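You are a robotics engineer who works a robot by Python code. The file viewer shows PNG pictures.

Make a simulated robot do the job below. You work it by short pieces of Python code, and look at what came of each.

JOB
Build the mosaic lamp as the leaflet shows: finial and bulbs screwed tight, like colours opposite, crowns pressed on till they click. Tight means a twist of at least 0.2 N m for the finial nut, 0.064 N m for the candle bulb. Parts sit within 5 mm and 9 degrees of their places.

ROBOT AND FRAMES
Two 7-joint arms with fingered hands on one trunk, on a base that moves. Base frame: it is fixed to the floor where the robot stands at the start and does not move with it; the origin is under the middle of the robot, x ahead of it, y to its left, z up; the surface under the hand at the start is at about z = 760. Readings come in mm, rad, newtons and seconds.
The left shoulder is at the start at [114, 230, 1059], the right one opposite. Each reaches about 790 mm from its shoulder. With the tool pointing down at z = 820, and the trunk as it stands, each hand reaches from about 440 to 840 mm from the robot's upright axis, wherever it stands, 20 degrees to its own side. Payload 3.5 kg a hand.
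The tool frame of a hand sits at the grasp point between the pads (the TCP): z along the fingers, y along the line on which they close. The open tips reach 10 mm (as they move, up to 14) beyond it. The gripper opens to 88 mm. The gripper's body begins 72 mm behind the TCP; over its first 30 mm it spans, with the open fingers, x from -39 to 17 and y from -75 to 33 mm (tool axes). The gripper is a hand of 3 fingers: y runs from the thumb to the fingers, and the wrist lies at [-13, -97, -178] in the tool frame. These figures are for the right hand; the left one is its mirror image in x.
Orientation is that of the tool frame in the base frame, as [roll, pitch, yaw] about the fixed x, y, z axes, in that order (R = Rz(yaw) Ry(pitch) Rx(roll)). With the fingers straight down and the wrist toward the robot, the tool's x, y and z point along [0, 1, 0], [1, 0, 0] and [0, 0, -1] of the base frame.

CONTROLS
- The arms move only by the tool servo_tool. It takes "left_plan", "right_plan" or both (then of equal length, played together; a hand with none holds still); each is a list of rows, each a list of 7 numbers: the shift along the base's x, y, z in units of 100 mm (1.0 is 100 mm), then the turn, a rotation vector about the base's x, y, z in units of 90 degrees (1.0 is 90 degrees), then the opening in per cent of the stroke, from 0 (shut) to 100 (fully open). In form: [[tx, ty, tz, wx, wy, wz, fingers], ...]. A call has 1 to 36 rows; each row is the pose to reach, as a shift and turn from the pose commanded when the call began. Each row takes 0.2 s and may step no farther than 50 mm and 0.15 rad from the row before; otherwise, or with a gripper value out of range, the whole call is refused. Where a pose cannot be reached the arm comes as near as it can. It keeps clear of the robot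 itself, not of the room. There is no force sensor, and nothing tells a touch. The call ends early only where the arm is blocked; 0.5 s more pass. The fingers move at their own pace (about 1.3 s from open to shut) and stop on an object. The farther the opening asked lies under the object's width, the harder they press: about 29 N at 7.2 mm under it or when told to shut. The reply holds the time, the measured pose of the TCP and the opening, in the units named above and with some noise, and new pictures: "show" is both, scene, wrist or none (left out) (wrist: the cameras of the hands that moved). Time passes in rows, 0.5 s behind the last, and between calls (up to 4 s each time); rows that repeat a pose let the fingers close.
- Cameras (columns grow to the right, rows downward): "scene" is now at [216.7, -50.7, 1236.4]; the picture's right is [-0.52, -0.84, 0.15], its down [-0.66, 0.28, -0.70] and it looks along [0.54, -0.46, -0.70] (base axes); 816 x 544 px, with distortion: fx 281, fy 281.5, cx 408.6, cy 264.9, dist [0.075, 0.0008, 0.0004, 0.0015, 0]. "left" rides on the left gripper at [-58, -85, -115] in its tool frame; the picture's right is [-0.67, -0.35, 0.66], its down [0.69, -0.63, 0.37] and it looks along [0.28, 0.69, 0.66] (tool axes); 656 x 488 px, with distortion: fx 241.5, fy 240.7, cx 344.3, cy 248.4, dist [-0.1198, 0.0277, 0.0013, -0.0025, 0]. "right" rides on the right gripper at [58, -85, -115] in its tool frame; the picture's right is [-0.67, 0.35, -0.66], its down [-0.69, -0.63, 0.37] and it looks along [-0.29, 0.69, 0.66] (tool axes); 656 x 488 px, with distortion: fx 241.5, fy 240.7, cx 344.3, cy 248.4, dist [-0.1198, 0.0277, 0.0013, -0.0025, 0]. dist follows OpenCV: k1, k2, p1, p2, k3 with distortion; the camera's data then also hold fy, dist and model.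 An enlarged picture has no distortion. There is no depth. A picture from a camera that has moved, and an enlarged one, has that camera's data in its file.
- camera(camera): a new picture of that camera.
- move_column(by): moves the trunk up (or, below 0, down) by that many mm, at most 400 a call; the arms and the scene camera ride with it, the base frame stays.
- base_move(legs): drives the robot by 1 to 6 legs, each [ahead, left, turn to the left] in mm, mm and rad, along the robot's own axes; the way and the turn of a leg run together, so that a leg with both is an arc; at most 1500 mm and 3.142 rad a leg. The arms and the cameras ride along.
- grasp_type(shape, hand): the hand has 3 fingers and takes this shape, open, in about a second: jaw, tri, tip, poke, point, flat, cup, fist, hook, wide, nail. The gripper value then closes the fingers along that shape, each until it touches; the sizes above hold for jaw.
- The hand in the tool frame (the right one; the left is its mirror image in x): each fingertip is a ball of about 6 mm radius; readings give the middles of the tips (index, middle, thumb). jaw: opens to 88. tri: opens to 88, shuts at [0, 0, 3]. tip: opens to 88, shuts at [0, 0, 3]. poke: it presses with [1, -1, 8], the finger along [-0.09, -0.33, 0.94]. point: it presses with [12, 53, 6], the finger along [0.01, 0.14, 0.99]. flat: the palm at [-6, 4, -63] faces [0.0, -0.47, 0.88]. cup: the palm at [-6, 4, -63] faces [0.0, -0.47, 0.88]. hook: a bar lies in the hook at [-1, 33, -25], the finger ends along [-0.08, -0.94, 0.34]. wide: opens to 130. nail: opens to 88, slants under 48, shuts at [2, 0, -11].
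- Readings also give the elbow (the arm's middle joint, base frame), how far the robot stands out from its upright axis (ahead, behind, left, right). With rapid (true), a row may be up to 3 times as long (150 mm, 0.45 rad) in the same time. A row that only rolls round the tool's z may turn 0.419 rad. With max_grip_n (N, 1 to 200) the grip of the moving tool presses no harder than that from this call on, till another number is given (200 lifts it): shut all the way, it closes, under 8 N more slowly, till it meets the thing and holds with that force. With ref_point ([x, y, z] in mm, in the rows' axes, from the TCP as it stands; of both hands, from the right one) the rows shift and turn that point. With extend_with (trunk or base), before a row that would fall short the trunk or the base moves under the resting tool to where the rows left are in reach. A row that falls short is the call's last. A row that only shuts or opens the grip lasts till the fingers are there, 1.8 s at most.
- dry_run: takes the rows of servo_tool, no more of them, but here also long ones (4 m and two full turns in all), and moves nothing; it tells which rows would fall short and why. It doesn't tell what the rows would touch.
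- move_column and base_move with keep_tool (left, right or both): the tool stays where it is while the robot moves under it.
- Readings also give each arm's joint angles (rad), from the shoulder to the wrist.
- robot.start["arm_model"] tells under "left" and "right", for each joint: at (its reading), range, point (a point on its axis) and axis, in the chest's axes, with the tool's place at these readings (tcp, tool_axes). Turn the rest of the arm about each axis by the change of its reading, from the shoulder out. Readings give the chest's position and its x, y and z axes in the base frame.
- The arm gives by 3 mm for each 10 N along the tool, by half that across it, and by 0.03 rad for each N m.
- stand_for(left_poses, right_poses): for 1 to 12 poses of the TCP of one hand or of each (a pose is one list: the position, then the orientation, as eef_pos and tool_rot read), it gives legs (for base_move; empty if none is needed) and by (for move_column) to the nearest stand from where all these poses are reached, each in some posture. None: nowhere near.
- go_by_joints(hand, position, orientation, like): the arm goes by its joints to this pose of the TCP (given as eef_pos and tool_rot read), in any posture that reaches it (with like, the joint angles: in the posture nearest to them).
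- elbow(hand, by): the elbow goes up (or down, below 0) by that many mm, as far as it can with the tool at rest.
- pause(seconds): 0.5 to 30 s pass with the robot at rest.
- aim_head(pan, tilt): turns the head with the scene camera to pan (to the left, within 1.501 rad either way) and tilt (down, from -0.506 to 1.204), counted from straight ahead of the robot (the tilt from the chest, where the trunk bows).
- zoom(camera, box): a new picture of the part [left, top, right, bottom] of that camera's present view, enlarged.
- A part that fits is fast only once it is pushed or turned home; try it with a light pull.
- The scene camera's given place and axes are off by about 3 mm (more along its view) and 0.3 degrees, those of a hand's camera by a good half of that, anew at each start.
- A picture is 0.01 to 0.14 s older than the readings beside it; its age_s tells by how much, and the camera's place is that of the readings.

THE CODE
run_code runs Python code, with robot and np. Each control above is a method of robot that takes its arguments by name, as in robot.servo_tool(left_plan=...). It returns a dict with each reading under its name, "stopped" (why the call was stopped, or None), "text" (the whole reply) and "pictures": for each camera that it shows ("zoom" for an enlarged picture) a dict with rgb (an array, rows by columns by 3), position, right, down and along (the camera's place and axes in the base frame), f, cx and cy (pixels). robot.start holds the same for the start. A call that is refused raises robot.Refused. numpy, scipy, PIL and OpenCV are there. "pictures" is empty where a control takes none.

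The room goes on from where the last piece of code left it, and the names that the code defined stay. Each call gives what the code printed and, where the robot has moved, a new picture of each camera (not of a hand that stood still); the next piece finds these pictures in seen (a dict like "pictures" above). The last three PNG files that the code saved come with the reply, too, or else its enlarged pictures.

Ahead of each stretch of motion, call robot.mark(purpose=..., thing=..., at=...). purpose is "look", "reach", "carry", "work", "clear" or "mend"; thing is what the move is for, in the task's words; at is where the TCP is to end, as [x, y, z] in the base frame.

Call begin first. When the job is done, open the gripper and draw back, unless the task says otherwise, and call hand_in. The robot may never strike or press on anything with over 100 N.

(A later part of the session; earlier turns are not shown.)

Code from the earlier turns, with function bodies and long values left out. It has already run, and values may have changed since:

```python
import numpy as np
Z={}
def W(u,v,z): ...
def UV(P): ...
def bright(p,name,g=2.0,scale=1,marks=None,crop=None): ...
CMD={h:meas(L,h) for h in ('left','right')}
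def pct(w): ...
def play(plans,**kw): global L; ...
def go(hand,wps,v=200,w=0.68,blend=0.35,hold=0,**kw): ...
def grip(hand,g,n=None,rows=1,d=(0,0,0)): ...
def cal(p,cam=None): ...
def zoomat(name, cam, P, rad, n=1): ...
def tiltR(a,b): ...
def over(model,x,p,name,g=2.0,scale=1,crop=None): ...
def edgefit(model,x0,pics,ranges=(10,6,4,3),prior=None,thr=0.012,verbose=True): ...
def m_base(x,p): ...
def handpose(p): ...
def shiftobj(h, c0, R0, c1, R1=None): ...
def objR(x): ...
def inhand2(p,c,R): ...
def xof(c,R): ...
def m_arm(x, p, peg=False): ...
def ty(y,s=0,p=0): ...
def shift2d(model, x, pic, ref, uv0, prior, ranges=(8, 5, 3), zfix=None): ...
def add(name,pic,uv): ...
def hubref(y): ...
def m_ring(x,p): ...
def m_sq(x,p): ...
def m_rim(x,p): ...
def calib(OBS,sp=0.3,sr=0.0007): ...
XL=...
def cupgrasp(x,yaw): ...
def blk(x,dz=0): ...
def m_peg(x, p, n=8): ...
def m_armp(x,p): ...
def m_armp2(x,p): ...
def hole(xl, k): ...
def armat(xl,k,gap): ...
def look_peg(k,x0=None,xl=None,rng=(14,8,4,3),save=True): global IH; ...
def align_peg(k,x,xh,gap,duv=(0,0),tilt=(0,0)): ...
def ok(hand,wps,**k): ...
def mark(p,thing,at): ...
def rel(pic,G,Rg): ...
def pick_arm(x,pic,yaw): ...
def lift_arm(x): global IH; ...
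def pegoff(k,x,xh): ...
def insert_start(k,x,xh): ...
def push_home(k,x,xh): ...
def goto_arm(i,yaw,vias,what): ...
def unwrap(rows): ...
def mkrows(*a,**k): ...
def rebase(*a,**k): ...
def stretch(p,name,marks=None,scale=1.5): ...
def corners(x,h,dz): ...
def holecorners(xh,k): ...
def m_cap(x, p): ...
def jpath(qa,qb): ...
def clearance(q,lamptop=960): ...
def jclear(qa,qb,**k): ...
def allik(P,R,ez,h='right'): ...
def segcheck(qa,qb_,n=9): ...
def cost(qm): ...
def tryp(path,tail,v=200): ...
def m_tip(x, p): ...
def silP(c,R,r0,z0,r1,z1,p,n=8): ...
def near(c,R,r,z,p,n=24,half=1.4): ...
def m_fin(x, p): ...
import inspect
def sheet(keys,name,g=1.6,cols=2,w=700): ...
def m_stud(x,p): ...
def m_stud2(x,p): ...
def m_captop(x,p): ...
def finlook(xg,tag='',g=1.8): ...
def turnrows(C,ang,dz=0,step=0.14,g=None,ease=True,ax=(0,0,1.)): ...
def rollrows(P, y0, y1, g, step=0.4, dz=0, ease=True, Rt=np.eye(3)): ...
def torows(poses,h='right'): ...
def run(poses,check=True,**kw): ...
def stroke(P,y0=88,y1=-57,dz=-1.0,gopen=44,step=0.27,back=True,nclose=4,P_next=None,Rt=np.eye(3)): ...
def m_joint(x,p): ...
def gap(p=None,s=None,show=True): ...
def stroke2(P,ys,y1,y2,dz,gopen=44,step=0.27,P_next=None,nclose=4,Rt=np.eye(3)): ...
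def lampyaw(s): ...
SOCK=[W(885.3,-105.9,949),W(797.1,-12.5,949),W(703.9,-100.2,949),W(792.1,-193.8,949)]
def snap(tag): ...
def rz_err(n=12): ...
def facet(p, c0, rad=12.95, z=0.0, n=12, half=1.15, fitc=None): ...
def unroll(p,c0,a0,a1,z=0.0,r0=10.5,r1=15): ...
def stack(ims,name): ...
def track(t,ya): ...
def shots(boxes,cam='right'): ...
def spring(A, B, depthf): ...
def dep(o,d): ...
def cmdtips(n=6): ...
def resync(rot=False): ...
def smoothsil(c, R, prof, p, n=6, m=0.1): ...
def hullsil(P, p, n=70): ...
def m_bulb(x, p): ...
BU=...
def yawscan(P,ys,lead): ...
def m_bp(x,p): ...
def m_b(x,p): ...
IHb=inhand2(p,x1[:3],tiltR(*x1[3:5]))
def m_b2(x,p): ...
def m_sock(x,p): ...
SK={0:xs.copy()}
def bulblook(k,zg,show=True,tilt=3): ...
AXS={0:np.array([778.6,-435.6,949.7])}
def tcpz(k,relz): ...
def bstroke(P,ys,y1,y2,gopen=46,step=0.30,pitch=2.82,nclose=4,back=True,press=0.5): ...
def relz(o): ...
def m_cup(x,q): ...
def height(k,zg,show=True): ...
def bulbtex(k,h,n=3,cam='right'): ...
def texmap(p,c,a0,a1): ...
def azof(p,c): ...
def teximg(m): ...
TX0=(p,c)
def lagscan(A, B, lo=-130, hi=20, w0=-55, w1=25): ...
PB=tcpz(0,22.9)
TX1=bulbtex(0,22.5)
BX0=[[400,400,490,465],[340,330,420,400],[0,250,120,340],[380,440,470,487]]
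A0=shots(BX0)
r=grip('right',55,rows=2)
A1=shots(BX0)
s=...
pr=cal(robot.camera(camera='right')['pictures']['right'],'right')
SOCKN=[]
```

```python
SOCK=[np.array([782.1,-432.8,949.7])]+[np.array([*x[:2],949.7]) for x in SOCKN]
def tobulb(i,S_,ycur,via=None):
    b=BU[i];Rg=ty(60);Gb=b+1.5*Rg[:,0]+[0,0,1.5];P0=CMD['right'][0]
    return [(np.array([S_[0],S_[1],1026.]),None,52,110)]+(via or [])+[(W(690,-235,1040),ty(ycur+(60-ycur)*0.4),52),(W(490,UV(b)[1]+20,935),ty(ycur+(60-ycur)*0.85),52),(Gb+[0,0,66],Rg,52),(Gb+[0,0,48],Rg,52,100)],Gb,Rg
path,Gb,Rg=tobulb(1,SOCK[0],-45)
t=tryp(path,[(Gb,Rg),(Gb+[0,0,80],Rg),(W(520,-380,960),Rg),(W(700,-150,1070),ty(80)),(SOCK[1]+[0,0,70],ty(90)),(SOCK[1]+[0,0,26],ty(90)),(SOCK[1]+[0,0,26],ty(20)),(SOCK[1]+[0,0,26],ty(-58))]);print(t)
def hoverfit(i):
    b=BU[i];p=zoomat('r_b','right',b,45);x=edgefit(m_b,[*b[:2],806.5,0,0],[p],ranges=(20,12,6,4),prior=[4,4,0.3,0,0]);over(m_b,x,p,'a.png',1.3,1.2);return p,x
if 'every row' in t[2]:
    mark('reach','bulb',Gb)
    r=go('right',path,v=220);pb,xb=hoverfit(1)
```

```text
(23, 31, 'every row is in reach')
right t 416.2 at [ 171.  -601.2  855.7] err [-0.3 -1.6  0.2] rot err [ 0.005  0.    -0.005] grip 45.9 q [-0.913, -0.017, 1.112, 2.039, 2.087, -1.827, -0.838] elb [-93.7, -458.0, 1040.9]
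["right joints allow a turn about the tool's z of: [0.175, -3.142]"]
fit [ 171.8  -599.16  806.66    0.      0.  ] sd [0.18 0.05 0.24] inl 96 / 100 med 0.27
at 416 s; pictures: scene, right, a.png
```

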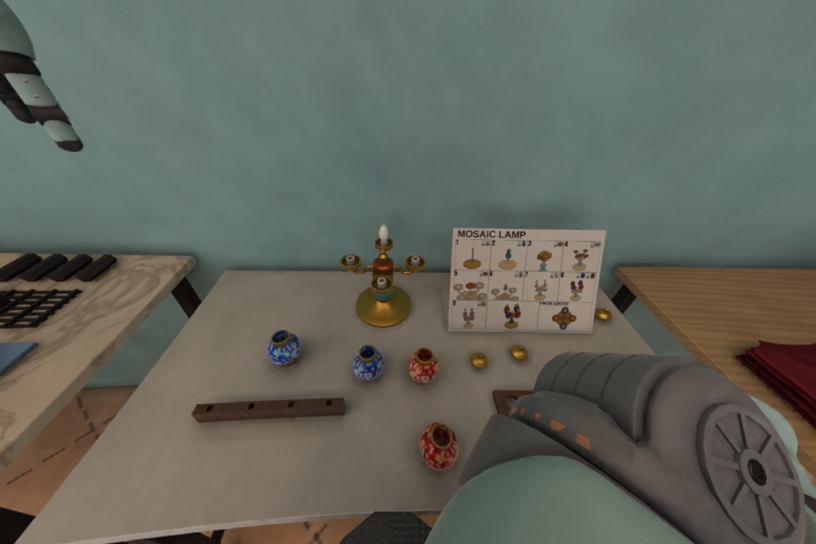

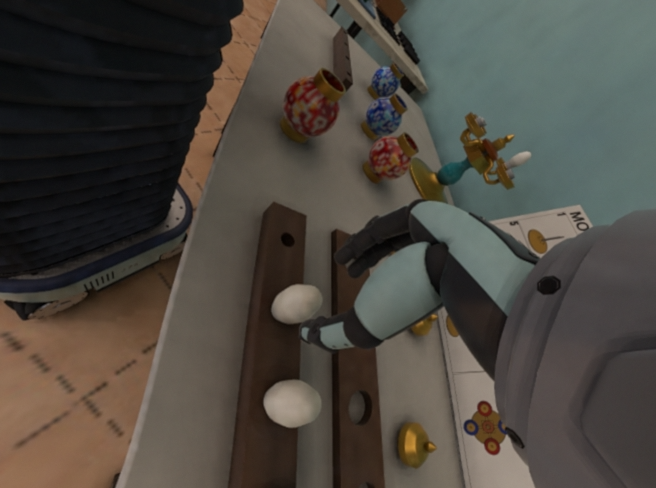

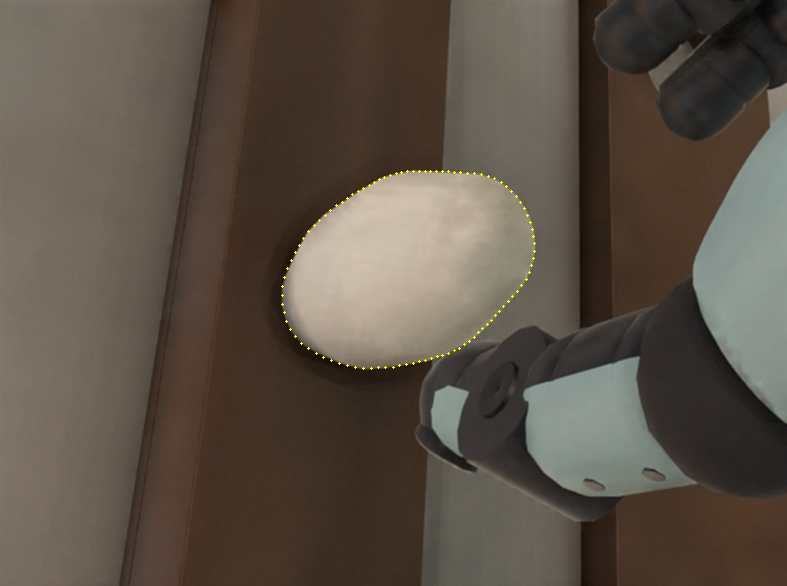

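```python
def pickbulb(pb,xb,k,yp,via):
    global IHb
    Rg=ty(60);Gc,Rc=rel(pb,np.array([xb[0],xb[1],xb[2]+2.0])+0.8*Rg[:,0],Rg)
    if not ok('right',[(Gc,Rc,45)]): return None
    go('right',[(Gc+[0,0,15],Rc,48),(Gc,Rc,45,70)],v=120);r=grip('right',0,n=8,rows=3);print(r['right_fingertips'])
    p=zoomat('t','right',xb[:3],40);x1=edgefit(m_b,xb,[p],ranges=(14,8,5,4),prior=[3,3,0.7,2,2]);IHb=inhand2(p,x1[:3],tiltR(*x1[3:5]));print('in hand',IHb[0].round(1))
    if not 15<r['right_grip_width']<30 or np.abs(IHb[0]-[-2,0,2.5]).max()>3.5: print('odd grip');return None
    Pc,Rc=CMD['right'];Rp=ty(yp);H=SOCK[k]+[0,0,53]-Rp@np.array([-2.5,0,0])
    path=[(Pc+[0,0,32],None,None,70),(Pc+[0,0,85],Rg,None)]+via+[(H+[0,0,28],Rp,None),(H,Rp,None,80)]
    t=tryp(path,[(H-[0,0,25],Rp),(H-[0,0,25],ty(yp-60)),(H-[0,0,25],ty(yp-130))]);print(t)
    if 'every row' not in t[2]: return None
    mark('carry','bulb',H-[0,0,20]);r=go('right',path,v=220);print(r['right_fingertips']);return r
def hoversock(k):
    p=zoomat('rb','right',SOCK[k]+[0,0,24],50);s=zoomat('sb','scene',SOCK[k]+[0,0,26],45)
    P_,R_=handpose(p);c0=P_+R_@IHb[0]
    x2=edgefit(m_b,[*c0,0,0],[p,s],ranges=(12,8,5,4),prior=[3,3,2,4,4],verbose=False)
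    x3=edgefit(m_b2,[*x2,6.8,-35.15,0.14],[p,s],ranges=(8,6,4,3),prior=[2,2,2,3,3,0,0,0]);print('in hand',inhand2(p,x3[:3],tiltR(*x3[3:5]))[0].round(1))
    xs=edgefit(m_sock,[*SOCK[k],0,0],[p,s],ranges=(16,12,8,5,3),prior=[3,3,1,1,1])
    for q in (p,s):
        a=edgefit(m_sock,xs,[q],ranges=(6,4,3),prior=[3,3,0,0,0],verbose=False);b=edgefit(m_b2,x3,[q],ranges=(6,4,3),prior=[3,3,0,1,1,0,0,0],verbose=False)
        print(q['cam'],'foot - socket',(b[:3]+tiltR(*b[3:5])@[0,0,-35.15]-a[:3]).round(2))
    print('both',(x3[:3]+tiltR(*x3[3:5])@[0,0,-35.15]-xs[:3]).round(2))
    bright(p,'a.png',1.6,1.5,marks=[(m_b2(x3,p)[0],'red'),(m_sock(xs,p)[0],'cyan')]);bright(s,'b.png',1.6,2.4,marks=[(m_b2(x3,s)[0],'red'),(m_sock(xs,s)[0],'cyan')],crop=(260,110,560,420))
    return x3,xs
r=pickbulb(pb,xb,1,90,[(W(520,-400,965),None,None),(W(690,-140,1048),ty(80),None)])
if r: x3,xs=hoversock(1)
```

```text
right t 417.7 at [ 172.1 -598.5  808.6] err [-0.2  0.1  0.7] rot err [0.008 0.    0.002] grip 38.4 q [-0.866, -0.026, 1.037, 1.92, 1.976, -1.735, -0.986] elb [-81.7, -454.2, 1031.3]
["right joints allow a turn about the tool's z of: [0.175, -6.109]"]
right t 419.2 at [ 172.2 -598.4  808.7] err [-0.1  0.2  0.8] rot err [0.008 0.    0.002] grip 19.6 q [-0.866, -0.026, 1.037, 1.922, 1.976, -1.735, -0.986] elb [-83.9, -452.2, 1027.6]
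["right joints allow a turn about the tool's z of: [0.175, -6.109]"]
[[4.8, 16.2, 3.5], [-9.6, 15.8, 2.3], [-0.5, -17.8, 3.5]]
fit [ 172.2  -599.59  806.96   -0.98    1.62] sd [0.42 0.09 0.46 0.43 0.71] inl 51 / 70 med 0.5
in hand [-1.6  0.2  0.6]
(24, 27, 'every row is in reach')
right t 424.9 at [ 731.4 -316.1 1002.3] err [ 0.  -1.7 -0.4] rot err [-0.003 -0.001  0.001] grip 19.0 q [0.874, 0.935, -0.187, 0.953, 1.888, -1.682, -0.375] elb [427.6, -464.8, 1132.8]
["right joints allow a turn about the tool's z of: [2.793, -0.349]"]
[[4.8, 16.3, 3.7], [-9.3, 16.0, 2.4], [1.2, -18.1, 3.1]]
fit [ 732.35 -316.24 1002.     -1.56    0.73    6.8   -35.15    0.14] sd [0.14 0.09 0.18 0.21 0.34] inl 171 / 235 med 0.48
in hand [-1.9  0.7  2.1]
fit [ 732.98 -315.14  950.16    0.01   -0.17] sd [0.1  0.08 0.16 0.33 0.31] inl 291 / 415 med 0.6
right foot - socket [-1.27 -2.27 16.72]
scene foot - socket [-1.41 -1.78 16.71]
both [-1.07 -2.06 16.71]
at 425 s; pictures: scene, right, a.png, b.png
```

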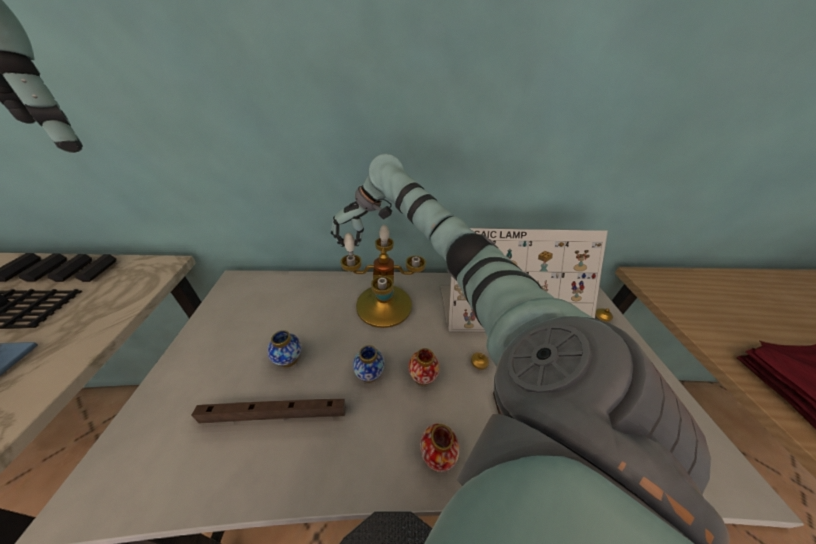

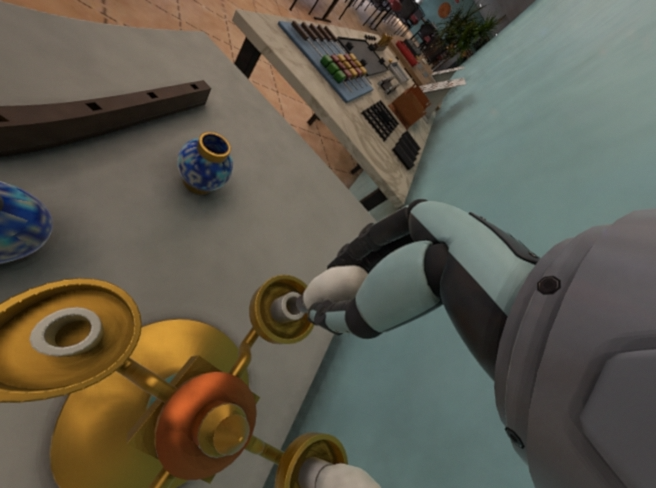

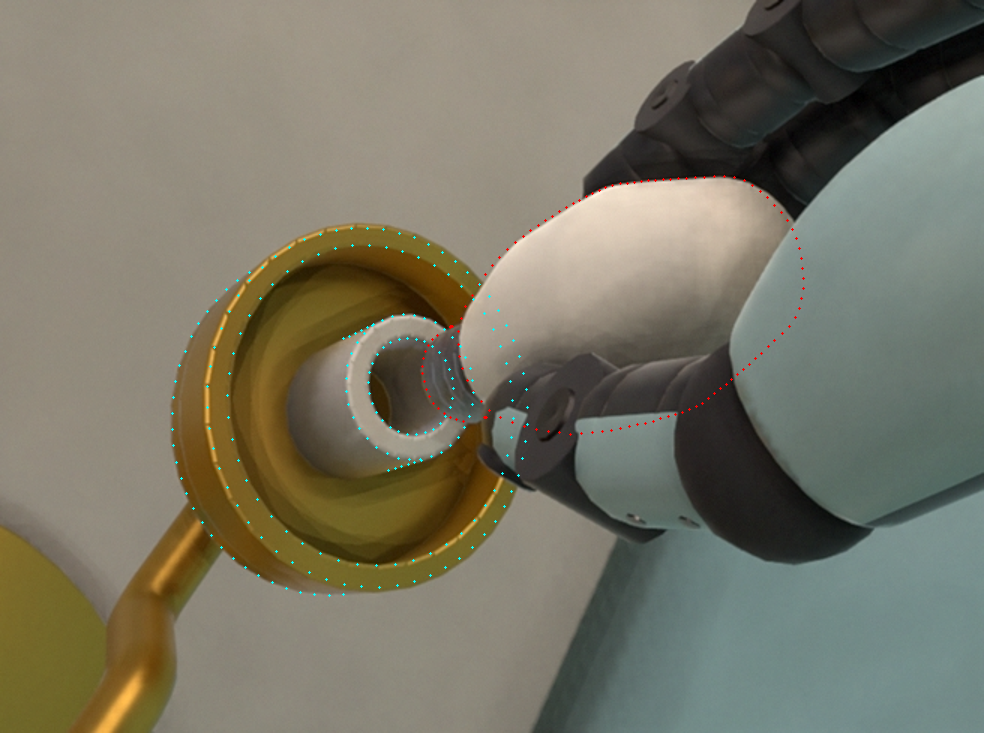

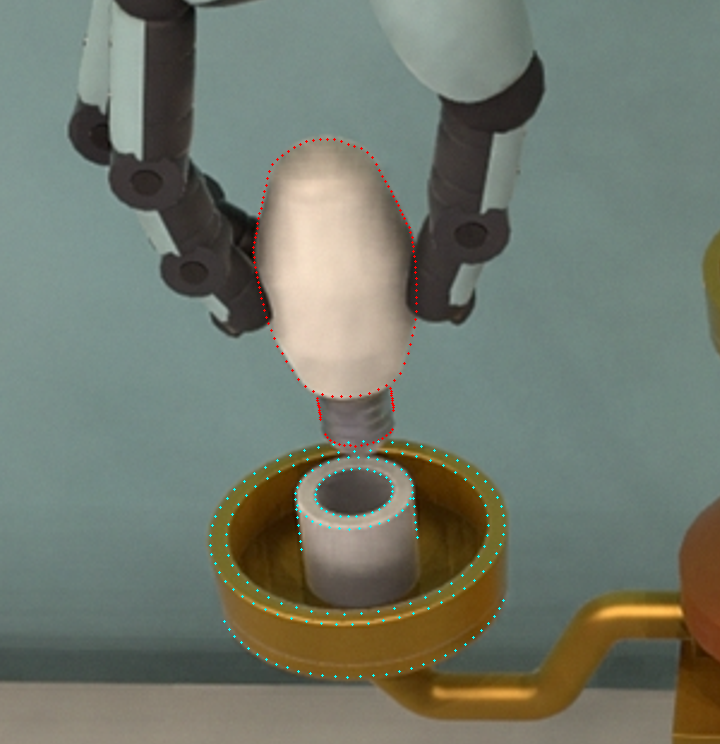

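```python
def insertbulb(k,x3,xs,ang):
    SK[k]=xs.copy();R3=tiltR(*x3[3:5]);foot=x3[:3]+R3@[0,0,-35.15];Sx=xs[:3]
    P1,R1=shiftobj('right',foot,R3,Sx+[0,0,6]);P2=P1-[0,0,12.5]
    if not ok('right',[(P1,R1,None),(P2,R1,None)]): return
    r=go('right',[(P1,R1,None,50),(P2,R1,None,18)],blend=0.2)
    o=bulblook(k,30.5,False);h=relz(o)
    if max(h)>32.5 or max(np.abs(a[1][3:]).max() for a in o)>4: print('not in');return
    AXS[k]=Sx.copy();rows=turnrows(Sx+[0,0,30],ang,2.82*ang/360)
    t=robot.dry_run(right_plan=rows)['text']
    if 'every row is in reach' not in t: print(t);return
    mark('work','bulb',CMD['right'][0]-[0,0,8]);r=play({'right':rows});print(r['right_fingertips']);bulblook(k,29.5);return r
r=insertbulb(1,x3,xs,-148)
```

```text
right t 426.4 at [ 731.5 -313.7  981.8] err [-0.5 -0.4  2.3] rot err [-0.002  0.     0.002] grip 19.9 q [0.84, 0.906, -0.166, 0.927, 1.869, -1.621, -0.45] elb [420.5, -462.7, 1120.0]
["right joints allow a turn about the tool's z of: [2.793, -0.349]"]
right socket [ 731.93 -314.84  950.18    0.86   -0.32] bulb rel [-0.08  0.09 31.2 ] tilt [-0.9  0.8]
scene socket [ 733.16 -315.19  950.17    0.16    0.07] bulb rel [ 0.02  0.1  30.42] tilt [-0.3  0.8]
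right t 430.8 at [ 734.1 -315.7  979.6] err [-0.7  0.5  1.2] rot err [-0.001  0.001 -0.004] grip 19.9 q [1.08, 0.503, -0.122, 0.789, 0.806, -2.494, 2.625] elb [441.6, -327.8, 1119.2]
["right joints allow a turn about the tool's z of: [0.175, -2.793]"]
[[5.1, 15.0, 2.8], [-9.3, 16.0, 2.4], [-1.1, -17.7, 3.0]]
right socket [ 732.13 -315.05  950.2    -0.51   -0.05] bulb rel [-0.02  0.03 30.1 ] tilt [ 1.1 -0. ]
scene socket [ 728.86 -316.31  950.14   -0.01    0.01] bulb rel [ 0.04 -0.02 34.72] tilt [ 1.  -0.8]
at 431 s; pictures: scene, right, a.png, b.png
```

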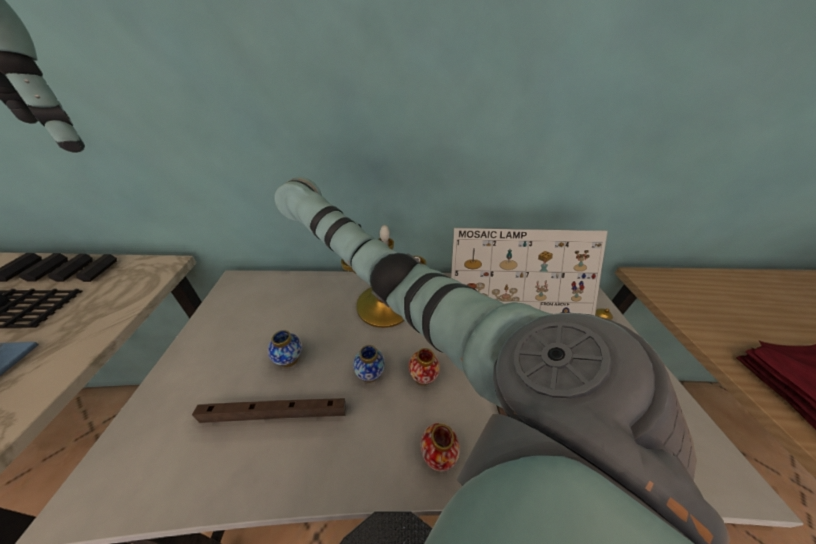

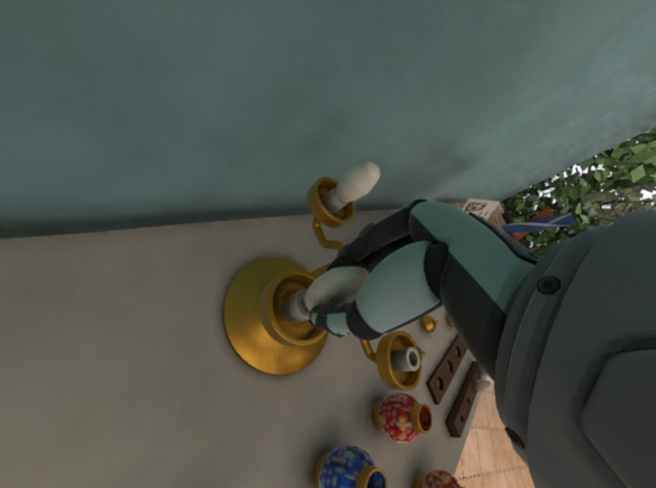

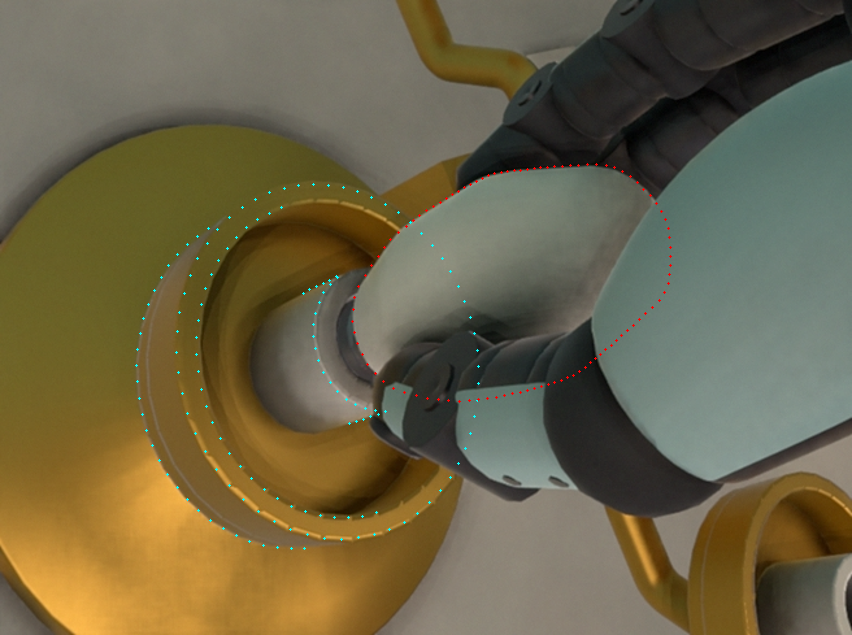

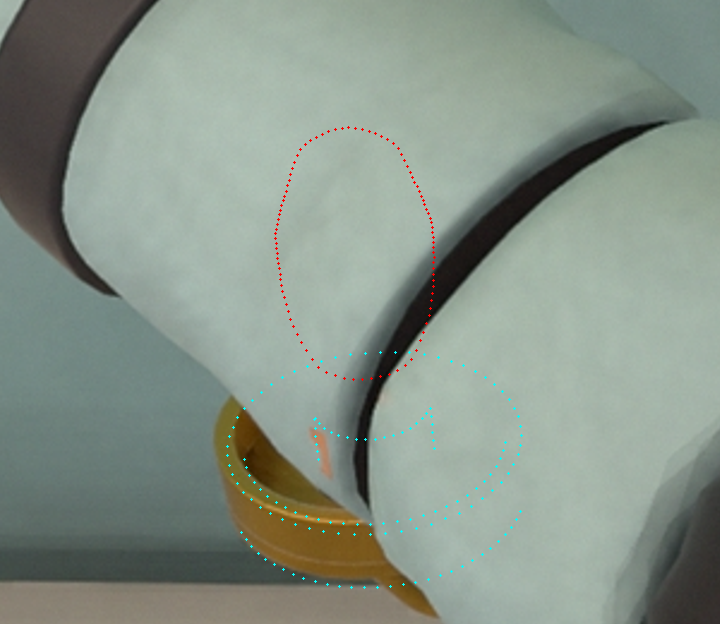

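```python
AXS[1]=np.array([732.6,-315.1,950.0])
def rundown(k,ycur,y0,y1,h0,nmax,hstop=23.9):
    Pc,Rc=CMD['right'];PB=tcpz(k,h0)
    r=run([(Pc,Rc,46),(Pc,Rc,46),(PB,ty(ycur+2),46)]+rollrows(PB,ycur+2,y0,46))
    if r is None: return None
    H=[height(k,h0,False)]
    for it in range(nmax):
        h=np.mean(H[-1]);r=run(bstroke(tcpz(k,h),y0,y1,y0),max_grip_n=8)
        if r is None or r['stopped']: break
        d=2.82*(y0-y1)/360;H.append(height(k,h-d))
        if np.mean(H[-2])-np.mean(H[-1])<0.5*d or np.mean(H[-1])<hstop: break
    print(np.round(H,2).tolist());return H
HB=rundown(1,-58,94,-58,29.8,5)
```

```text
right t 434.5 at [ 732.6 -314.4  981.9] err [ 0.   0.7 -0.9] rot err [0.002 0.001 0.006] grip 39.7 q [0.894, 0.897, -0.19, 0.85, 1.906, -1.695, -0.511] elb [429.3, -451.0, 1130.6]
["right joints allow a turn about the tool's z of: [2.793, -0.175]"]
height [29.09 29.5 ] socket [ 732.3 -314.9] [ 733.7 -315.5]
right t 441.5 at [ 731.4 -314.6  980. ] err [-1.2  0.5 -1.1] rot err [0.005 0.003 0.006] grip 39.8 q [0.895, 0.909, -0.215, 0.848, 1.927, -1.679, -0.518] elb [429.7, -455.5, 1127.8]
["right joints allow a turn about the tool's z of: [2.793, -0.175]"]
height [28.08 28.22] socket [ 732.3 -314.5] [ 733.8 -315.5]
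right t 448.6 at [ 731.8 -314.3  979.9] err [-0.8  0.8 -0.1] rot err [ 0.004 -0.002  0.006] grip 39.7 q [0.897, 0.922, -0.25, 0.85, 1.944, -1.651, -0.531] elb [426.8, -456.8, 1133.3]
["right joints allow a turn about the tool's z of: [2.793, -0.175]"]
height [27.38 27.03] socket [ 731.7 -315.7] [ 733.7 -315.6]
right t 455.9 at [ 733.1 -315.5  978.7] err [ 0.5 -0.4 -0.3] rot err [0.001 0.005 0.007] grip 39.1 q [0.908, 0.934, -0.29, 0.833, 1.974, -1.639, -0.543] elb [428.0, -453.3, 1135.7]
["right joints allow a turn about the tool's z of: [2.793, -0.175]"]
height [26.01 25.89] socket [ 732.6 -314.4] [ 733.7 -315.5]
right t 463.1 at [ 732.1 -315.5  976.6] err [-0.5 -0.4 -1.2] rot err [ 0.004 -0.     0.007] grip 40.2 q [0.901, 0.951, -0.323, 0.853, 1.998, -1.611, -0.545] elb [427.3, -458.2, 1136.2]
["right joints allow a turn about the tool's z of: [2.793, -0.175]"]
height [24.67 24.66] socket [ 732.6 -315.1] [ 733.8 -315.5]
right t 470.2 at [ 731.7 -315.   976.5] err [-0.9  0.1  0. ] rot err [0.006 0.001 0.005] grip 40.3 q [0.906, 0.962, -0.356, 0.852, 2.018, -1.59, -0.552] elb [428.6, -461.7, 1138.9]
["right joints allow a turn about the tool's z of: [2.793, -0.175]"]
height [23.62 23.51] socket [ 732.5 -315.3] [ 733.7 -315.7]
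[[29.09, 29.5], [28.08, 28.22], [27.38, 27.03], [26.01, 25.89], [24.67, 24.66], [23.62, 23.51]]
at 470 s; pictures: scene, right, a.png, b.png
```

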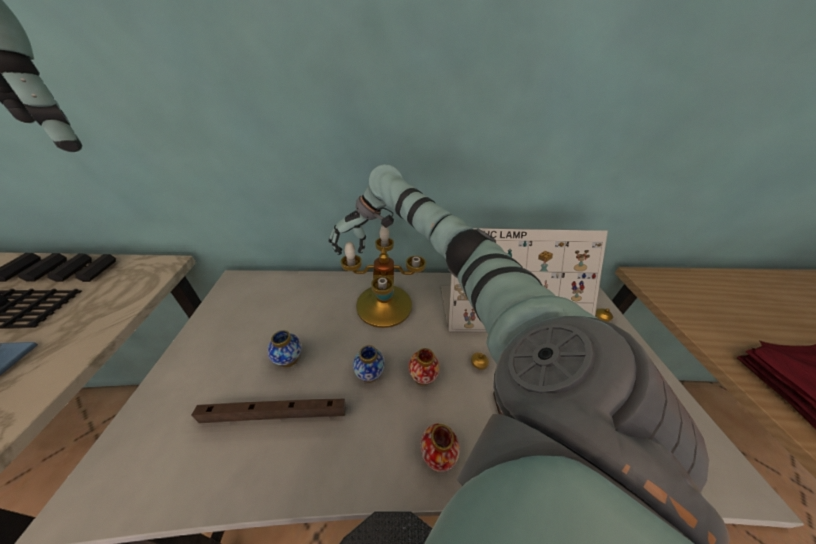

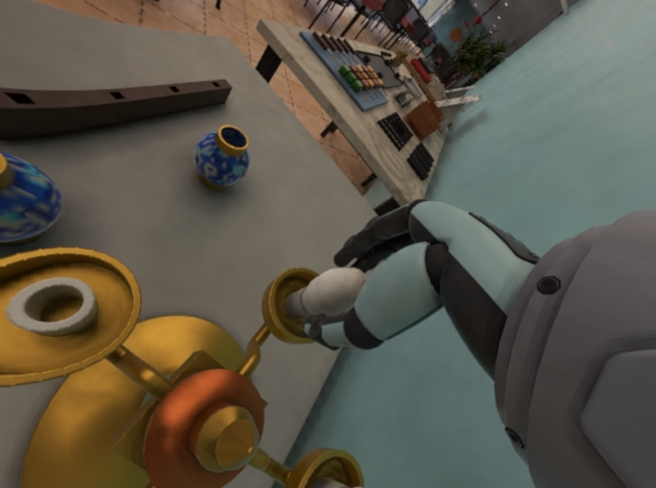

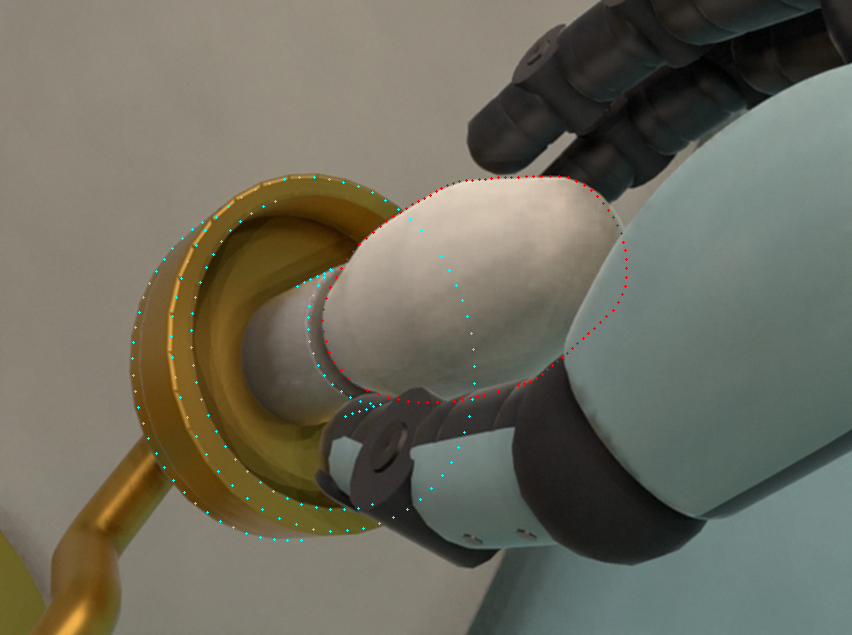

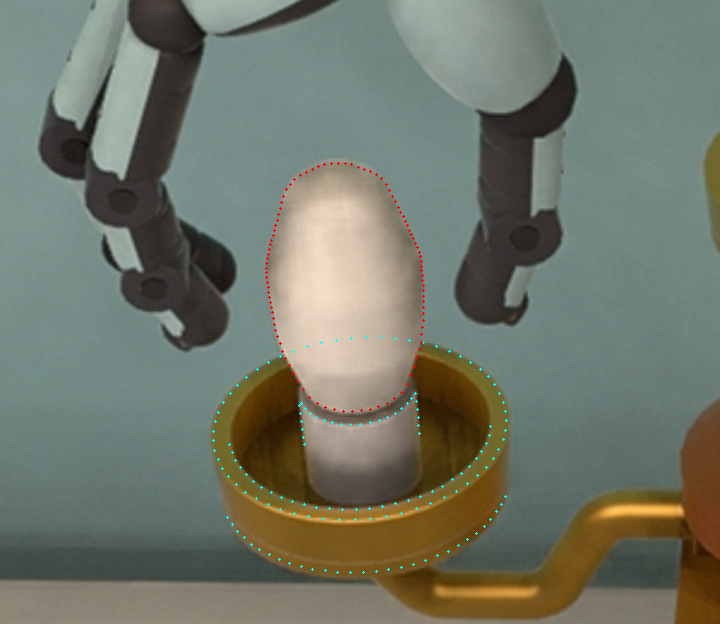

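```python
def tight(k,h,y0,y1,dz=-0.8,n=10,step=0.14,close=True,off=2.0):
    C=tcpz(k,h);poses=[(C+off*ty(y0)[:,0],ty(y0),0)]*(4 if close else 0)
    poses+=[(P+off*R[:,0],R,0) for P,R,g in rollrows(C,y0,y1,0,step,dz=dz)]
    r=run(poses,max_grip_n=n);print(r['right_fingertips'],rz_err(1)[0]);return r
def thumbpic(tag):
    Z['th'+tag]=cal(robot.zoom(camera='right',box=[270,245,390,345])['pictures']['zoom'],'right')
r=tight(1,23.55,94,-58,dz=-1.1);thumbpic('a');height(1,22.6,False)
pr=cal(robot.camera(camera='right')['pictures']['right'],'right');bright(pr,'b.png',1.6,1.5);sheet(['tha'],'a.png',1.6,1,800)
```

```text
right t 475.3 at [ 733.8 -314.1  975.3] err [-0.8  0.7 -0.1] rot err [-0.003  0.007 -0.   ] grip 21.4 q [1.124, 0.658, -0.52, 0.794, 1.246, -2.449, 2.765] elb [449.0, -354.2, 1139.3]
["right joints allow a turn about the tool's z of: [0.175, -2.793]"]
[[3.3, 15.8, 2.9], [-10.6, 16.1, 3.5], [0.3, -17.8, 2.0]] [ 0.7806  0.3678 -0.3075 -0.0007  0.0102  0.0038]
height [23.43 21.76] socket [ 731.9 -315.2] [ 733.9 -315.5]
at 475 s; pictures: scene, right, b.png, a.png
```

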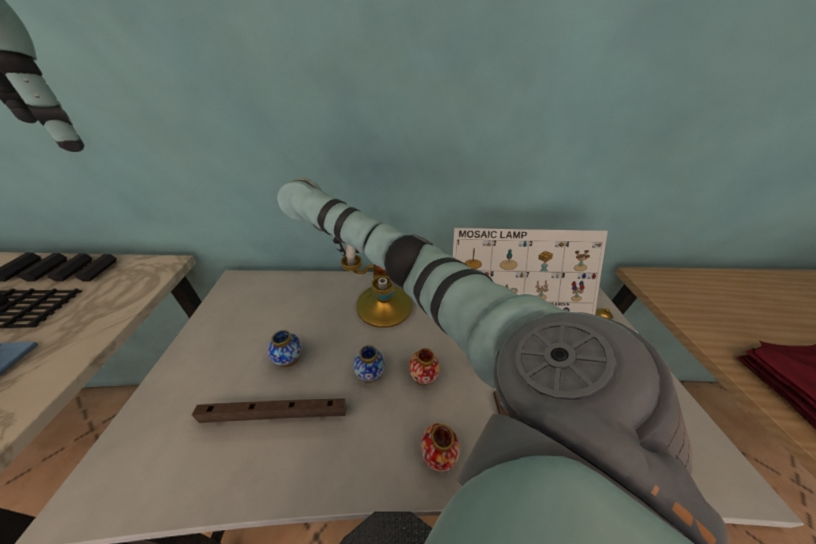

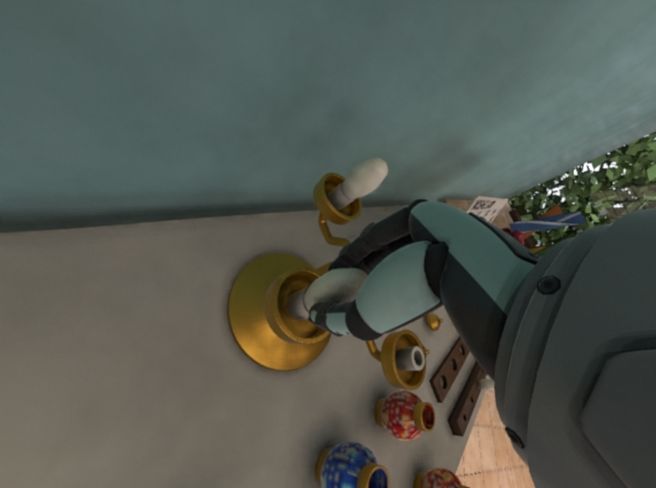

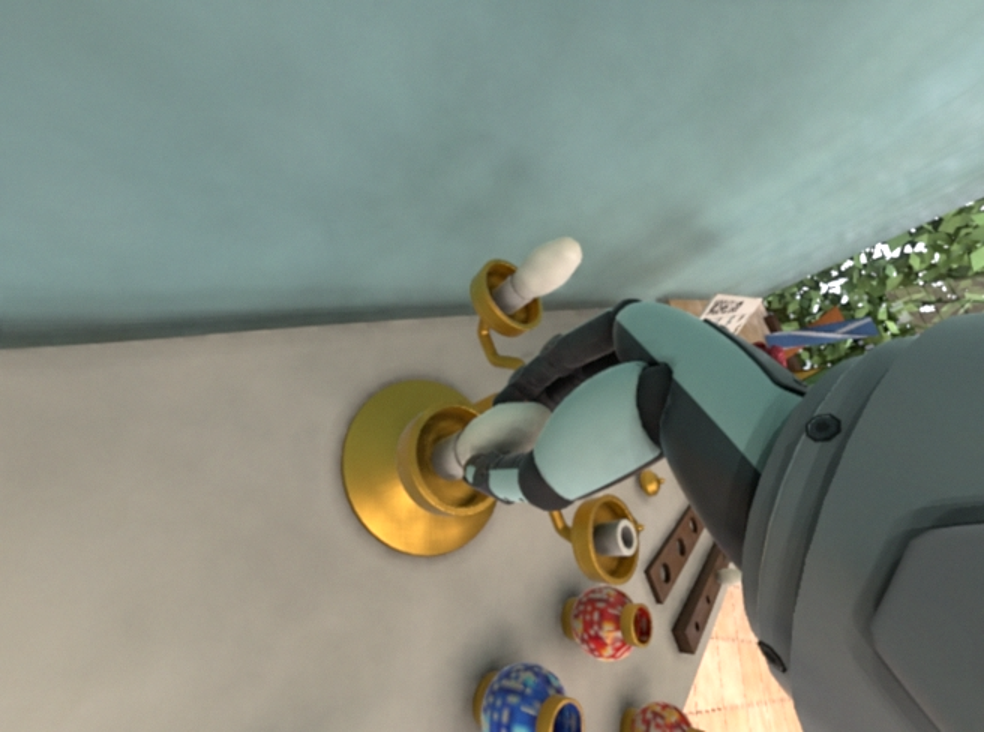

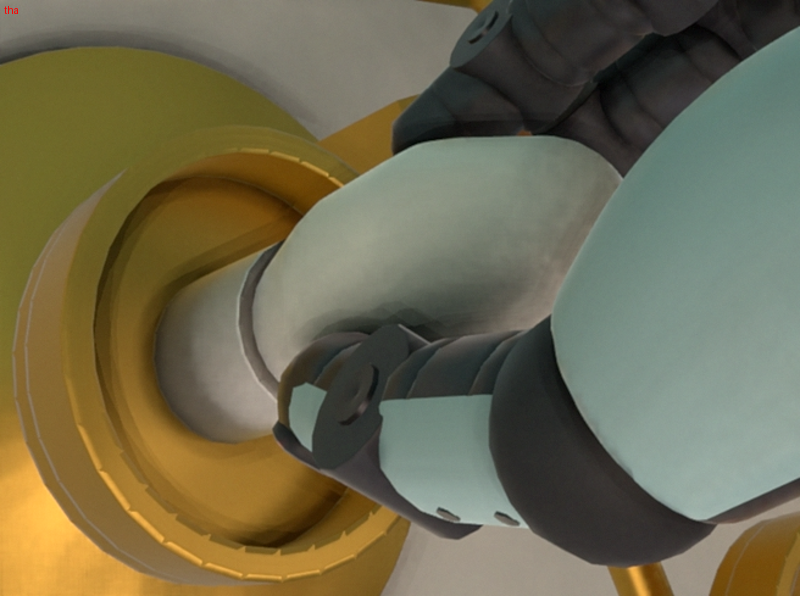

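```python
BX1=[[455,165,555,240],[550,125,650,200],[415,335,495,395],[420,385,500,445],[425,300,470,335],[310,435,400,487]]
def dep2(o,d):
    if d[2]<-0.05:
        X=o+d*(775-o[2])/d[2];u=UV(X)
        if 312<u[0]<960 and -850<u[1]<400: return X
    return o+d*2500
A0=shots(BX1);r=grip('right',46,rows=2);A1=shots(BX1);x_=spring(A0,A1,dep2);thumbpic('b');height(1,22.5)
sheet(A0,'c.png',1.8,3,450)
```

```text
right t 476.8 at [ 735.3 -314.9  975.7] err [ 0.7 -0.1  0.3] rot err [-0.004  0.004  0.008] grip 39.1 q [1.122, 0.66, -0.52, 0.798, 1.246, -2.447, 2.763] elb [449.7, -358.5, 1138.2]
["right joints allow a turn about the tool's z of: [0.175, -2.793]"]
shift mm [ 0.18 -0.35  0.76] turn mrad [-0.1 -1.7  3.9] inl 180 / 293 sd [0.06 0.02 0.06 0.03 0.04 0.03]
height [23.22 20.65] socket [ 731.9 -315.6] [ 733.8 -315.5]
at 477 s; pictures: scene, right, a.png, b.png, c.png
```

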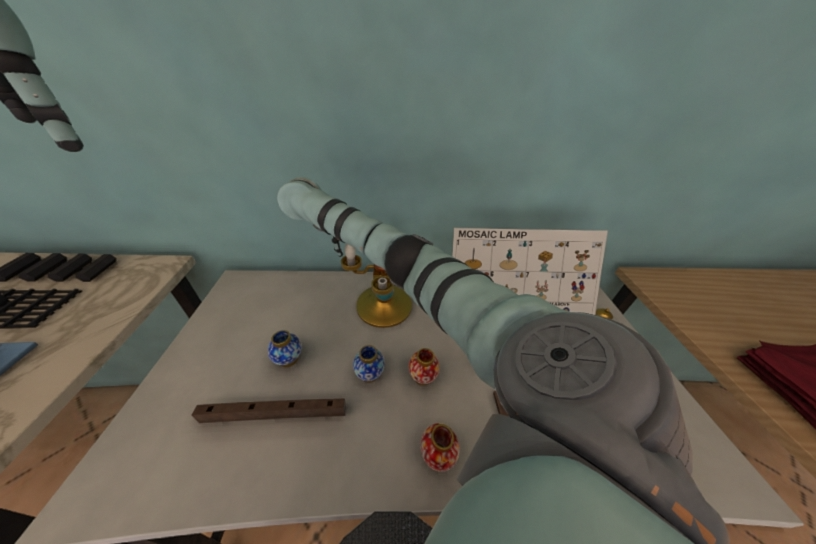

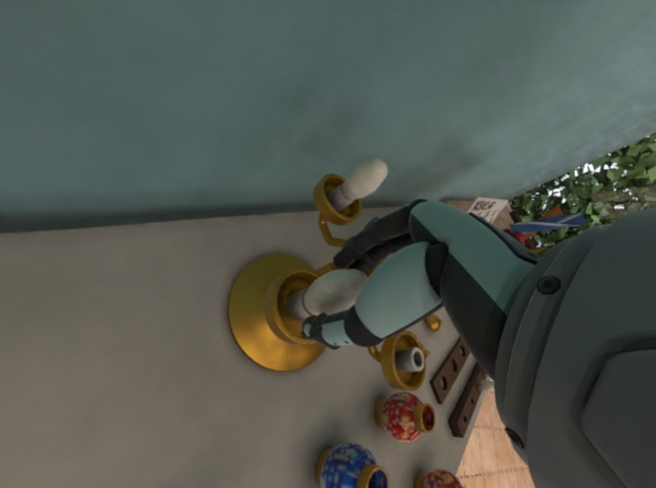

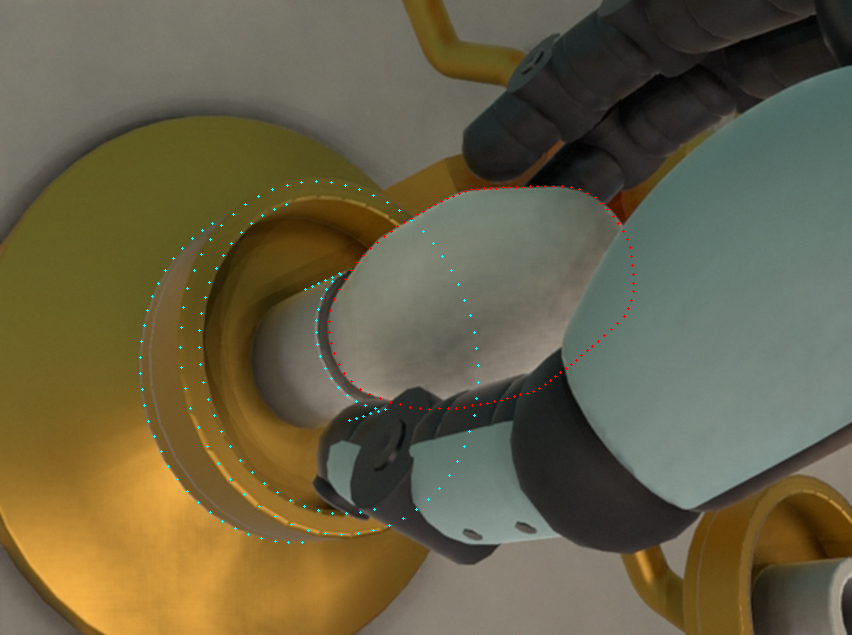

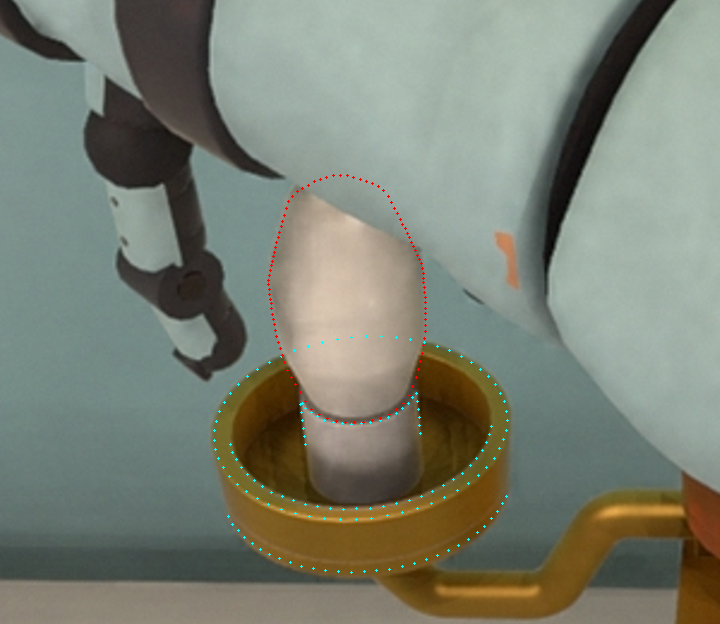

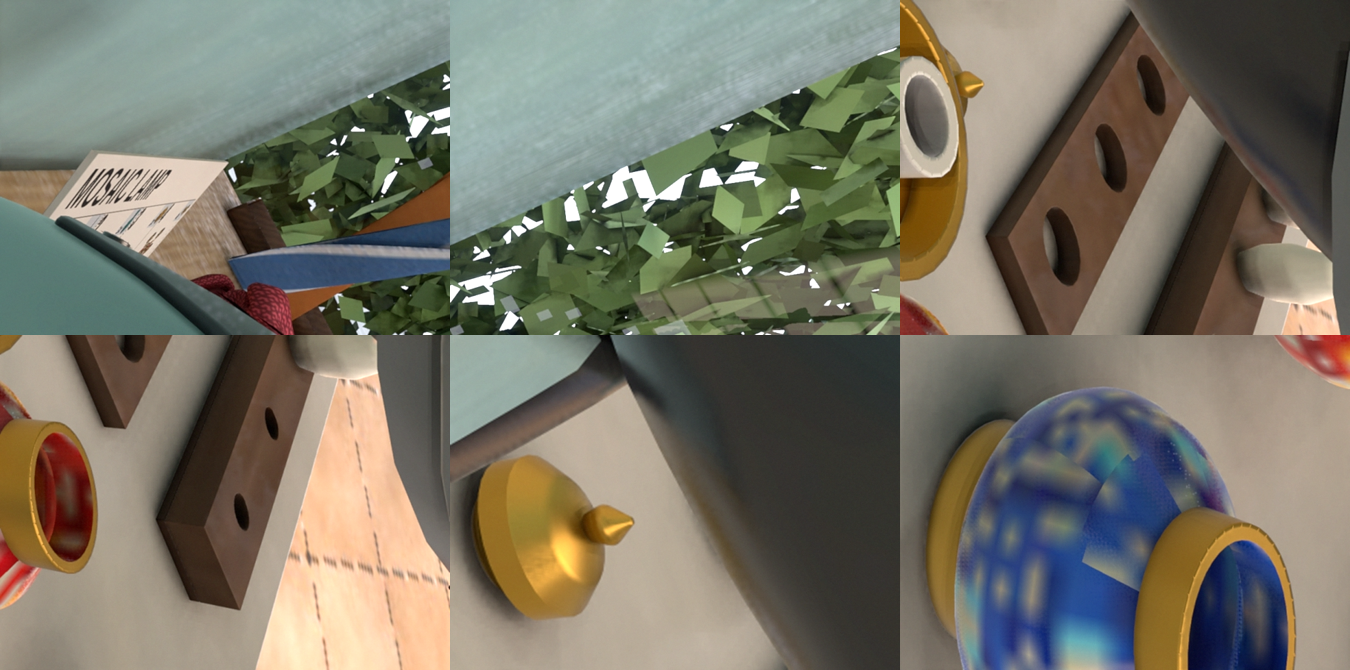

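```python
C=tcpz(1,22.5);off=2.0
poses=[(C,ty(-56),46)]+rollrows(C,-56,22,46)+[(C+off*ty(22)[:,0],ty(22),0)]*4
r=run(poses,max_grip_n=10);thumbpic('c');print(r['right_fingertips']);hh=height(1,22.5,False)
r=tight(1,22.5,22,-18,dz=-0.2,close=False,step=0.12);thumbpic('d');hh=height(1,22.5,False)
sheet(['tha','thc','thd'],'a.png',1.7,2,700)
```

```text
right t 479.3 at [ 731.6 -313.   974.9] err [-1.   0.1 -0.6] rot err [-0.    -0.002  0.002] grip 21.1 q [0.77, 1.072, -0.536, 1.435, 1.176, -1.449, 1.239] elb [404.0, -504.6, 1133.7]
["right joints allow a turn about the tool's z of: [1.571, -1.396]"]
[[5.3, 17.5, 2.5], [-9.0, 16.9, 3.2], [-0.3, -16.7, 4.0]]
height [22.8  23.12] socket [ 733.1 -314.9] [ 733.8 -315.6]
right t 481.1 at [ 733.4 -313.4  973.9] err [-0.5  0.2 -1.4] rot err [ 0.003 -0.004 -0.001] grip 21.7 q [0.915, 0.911, -0.6, 1.302, 1.166, -2.012, 2.107] elb [429.4, -448.0, 1126.0]
["right joints allow a turn about the tool's z of: [0.873, -2.094]"]
[[6.2, 15.9, 2.7], [-9.0, 16.9, 3.2], [-1.1, -16.8, 2.6]] [ 0.0961  1.7444 -0.1754  0.0001 -0.0032 -0.0001]
height [22.88 23.01] socket [ 732.9 -315.3] [ 733.9 -315.7]
at 481 s; pictures: scene, right, a.png
```

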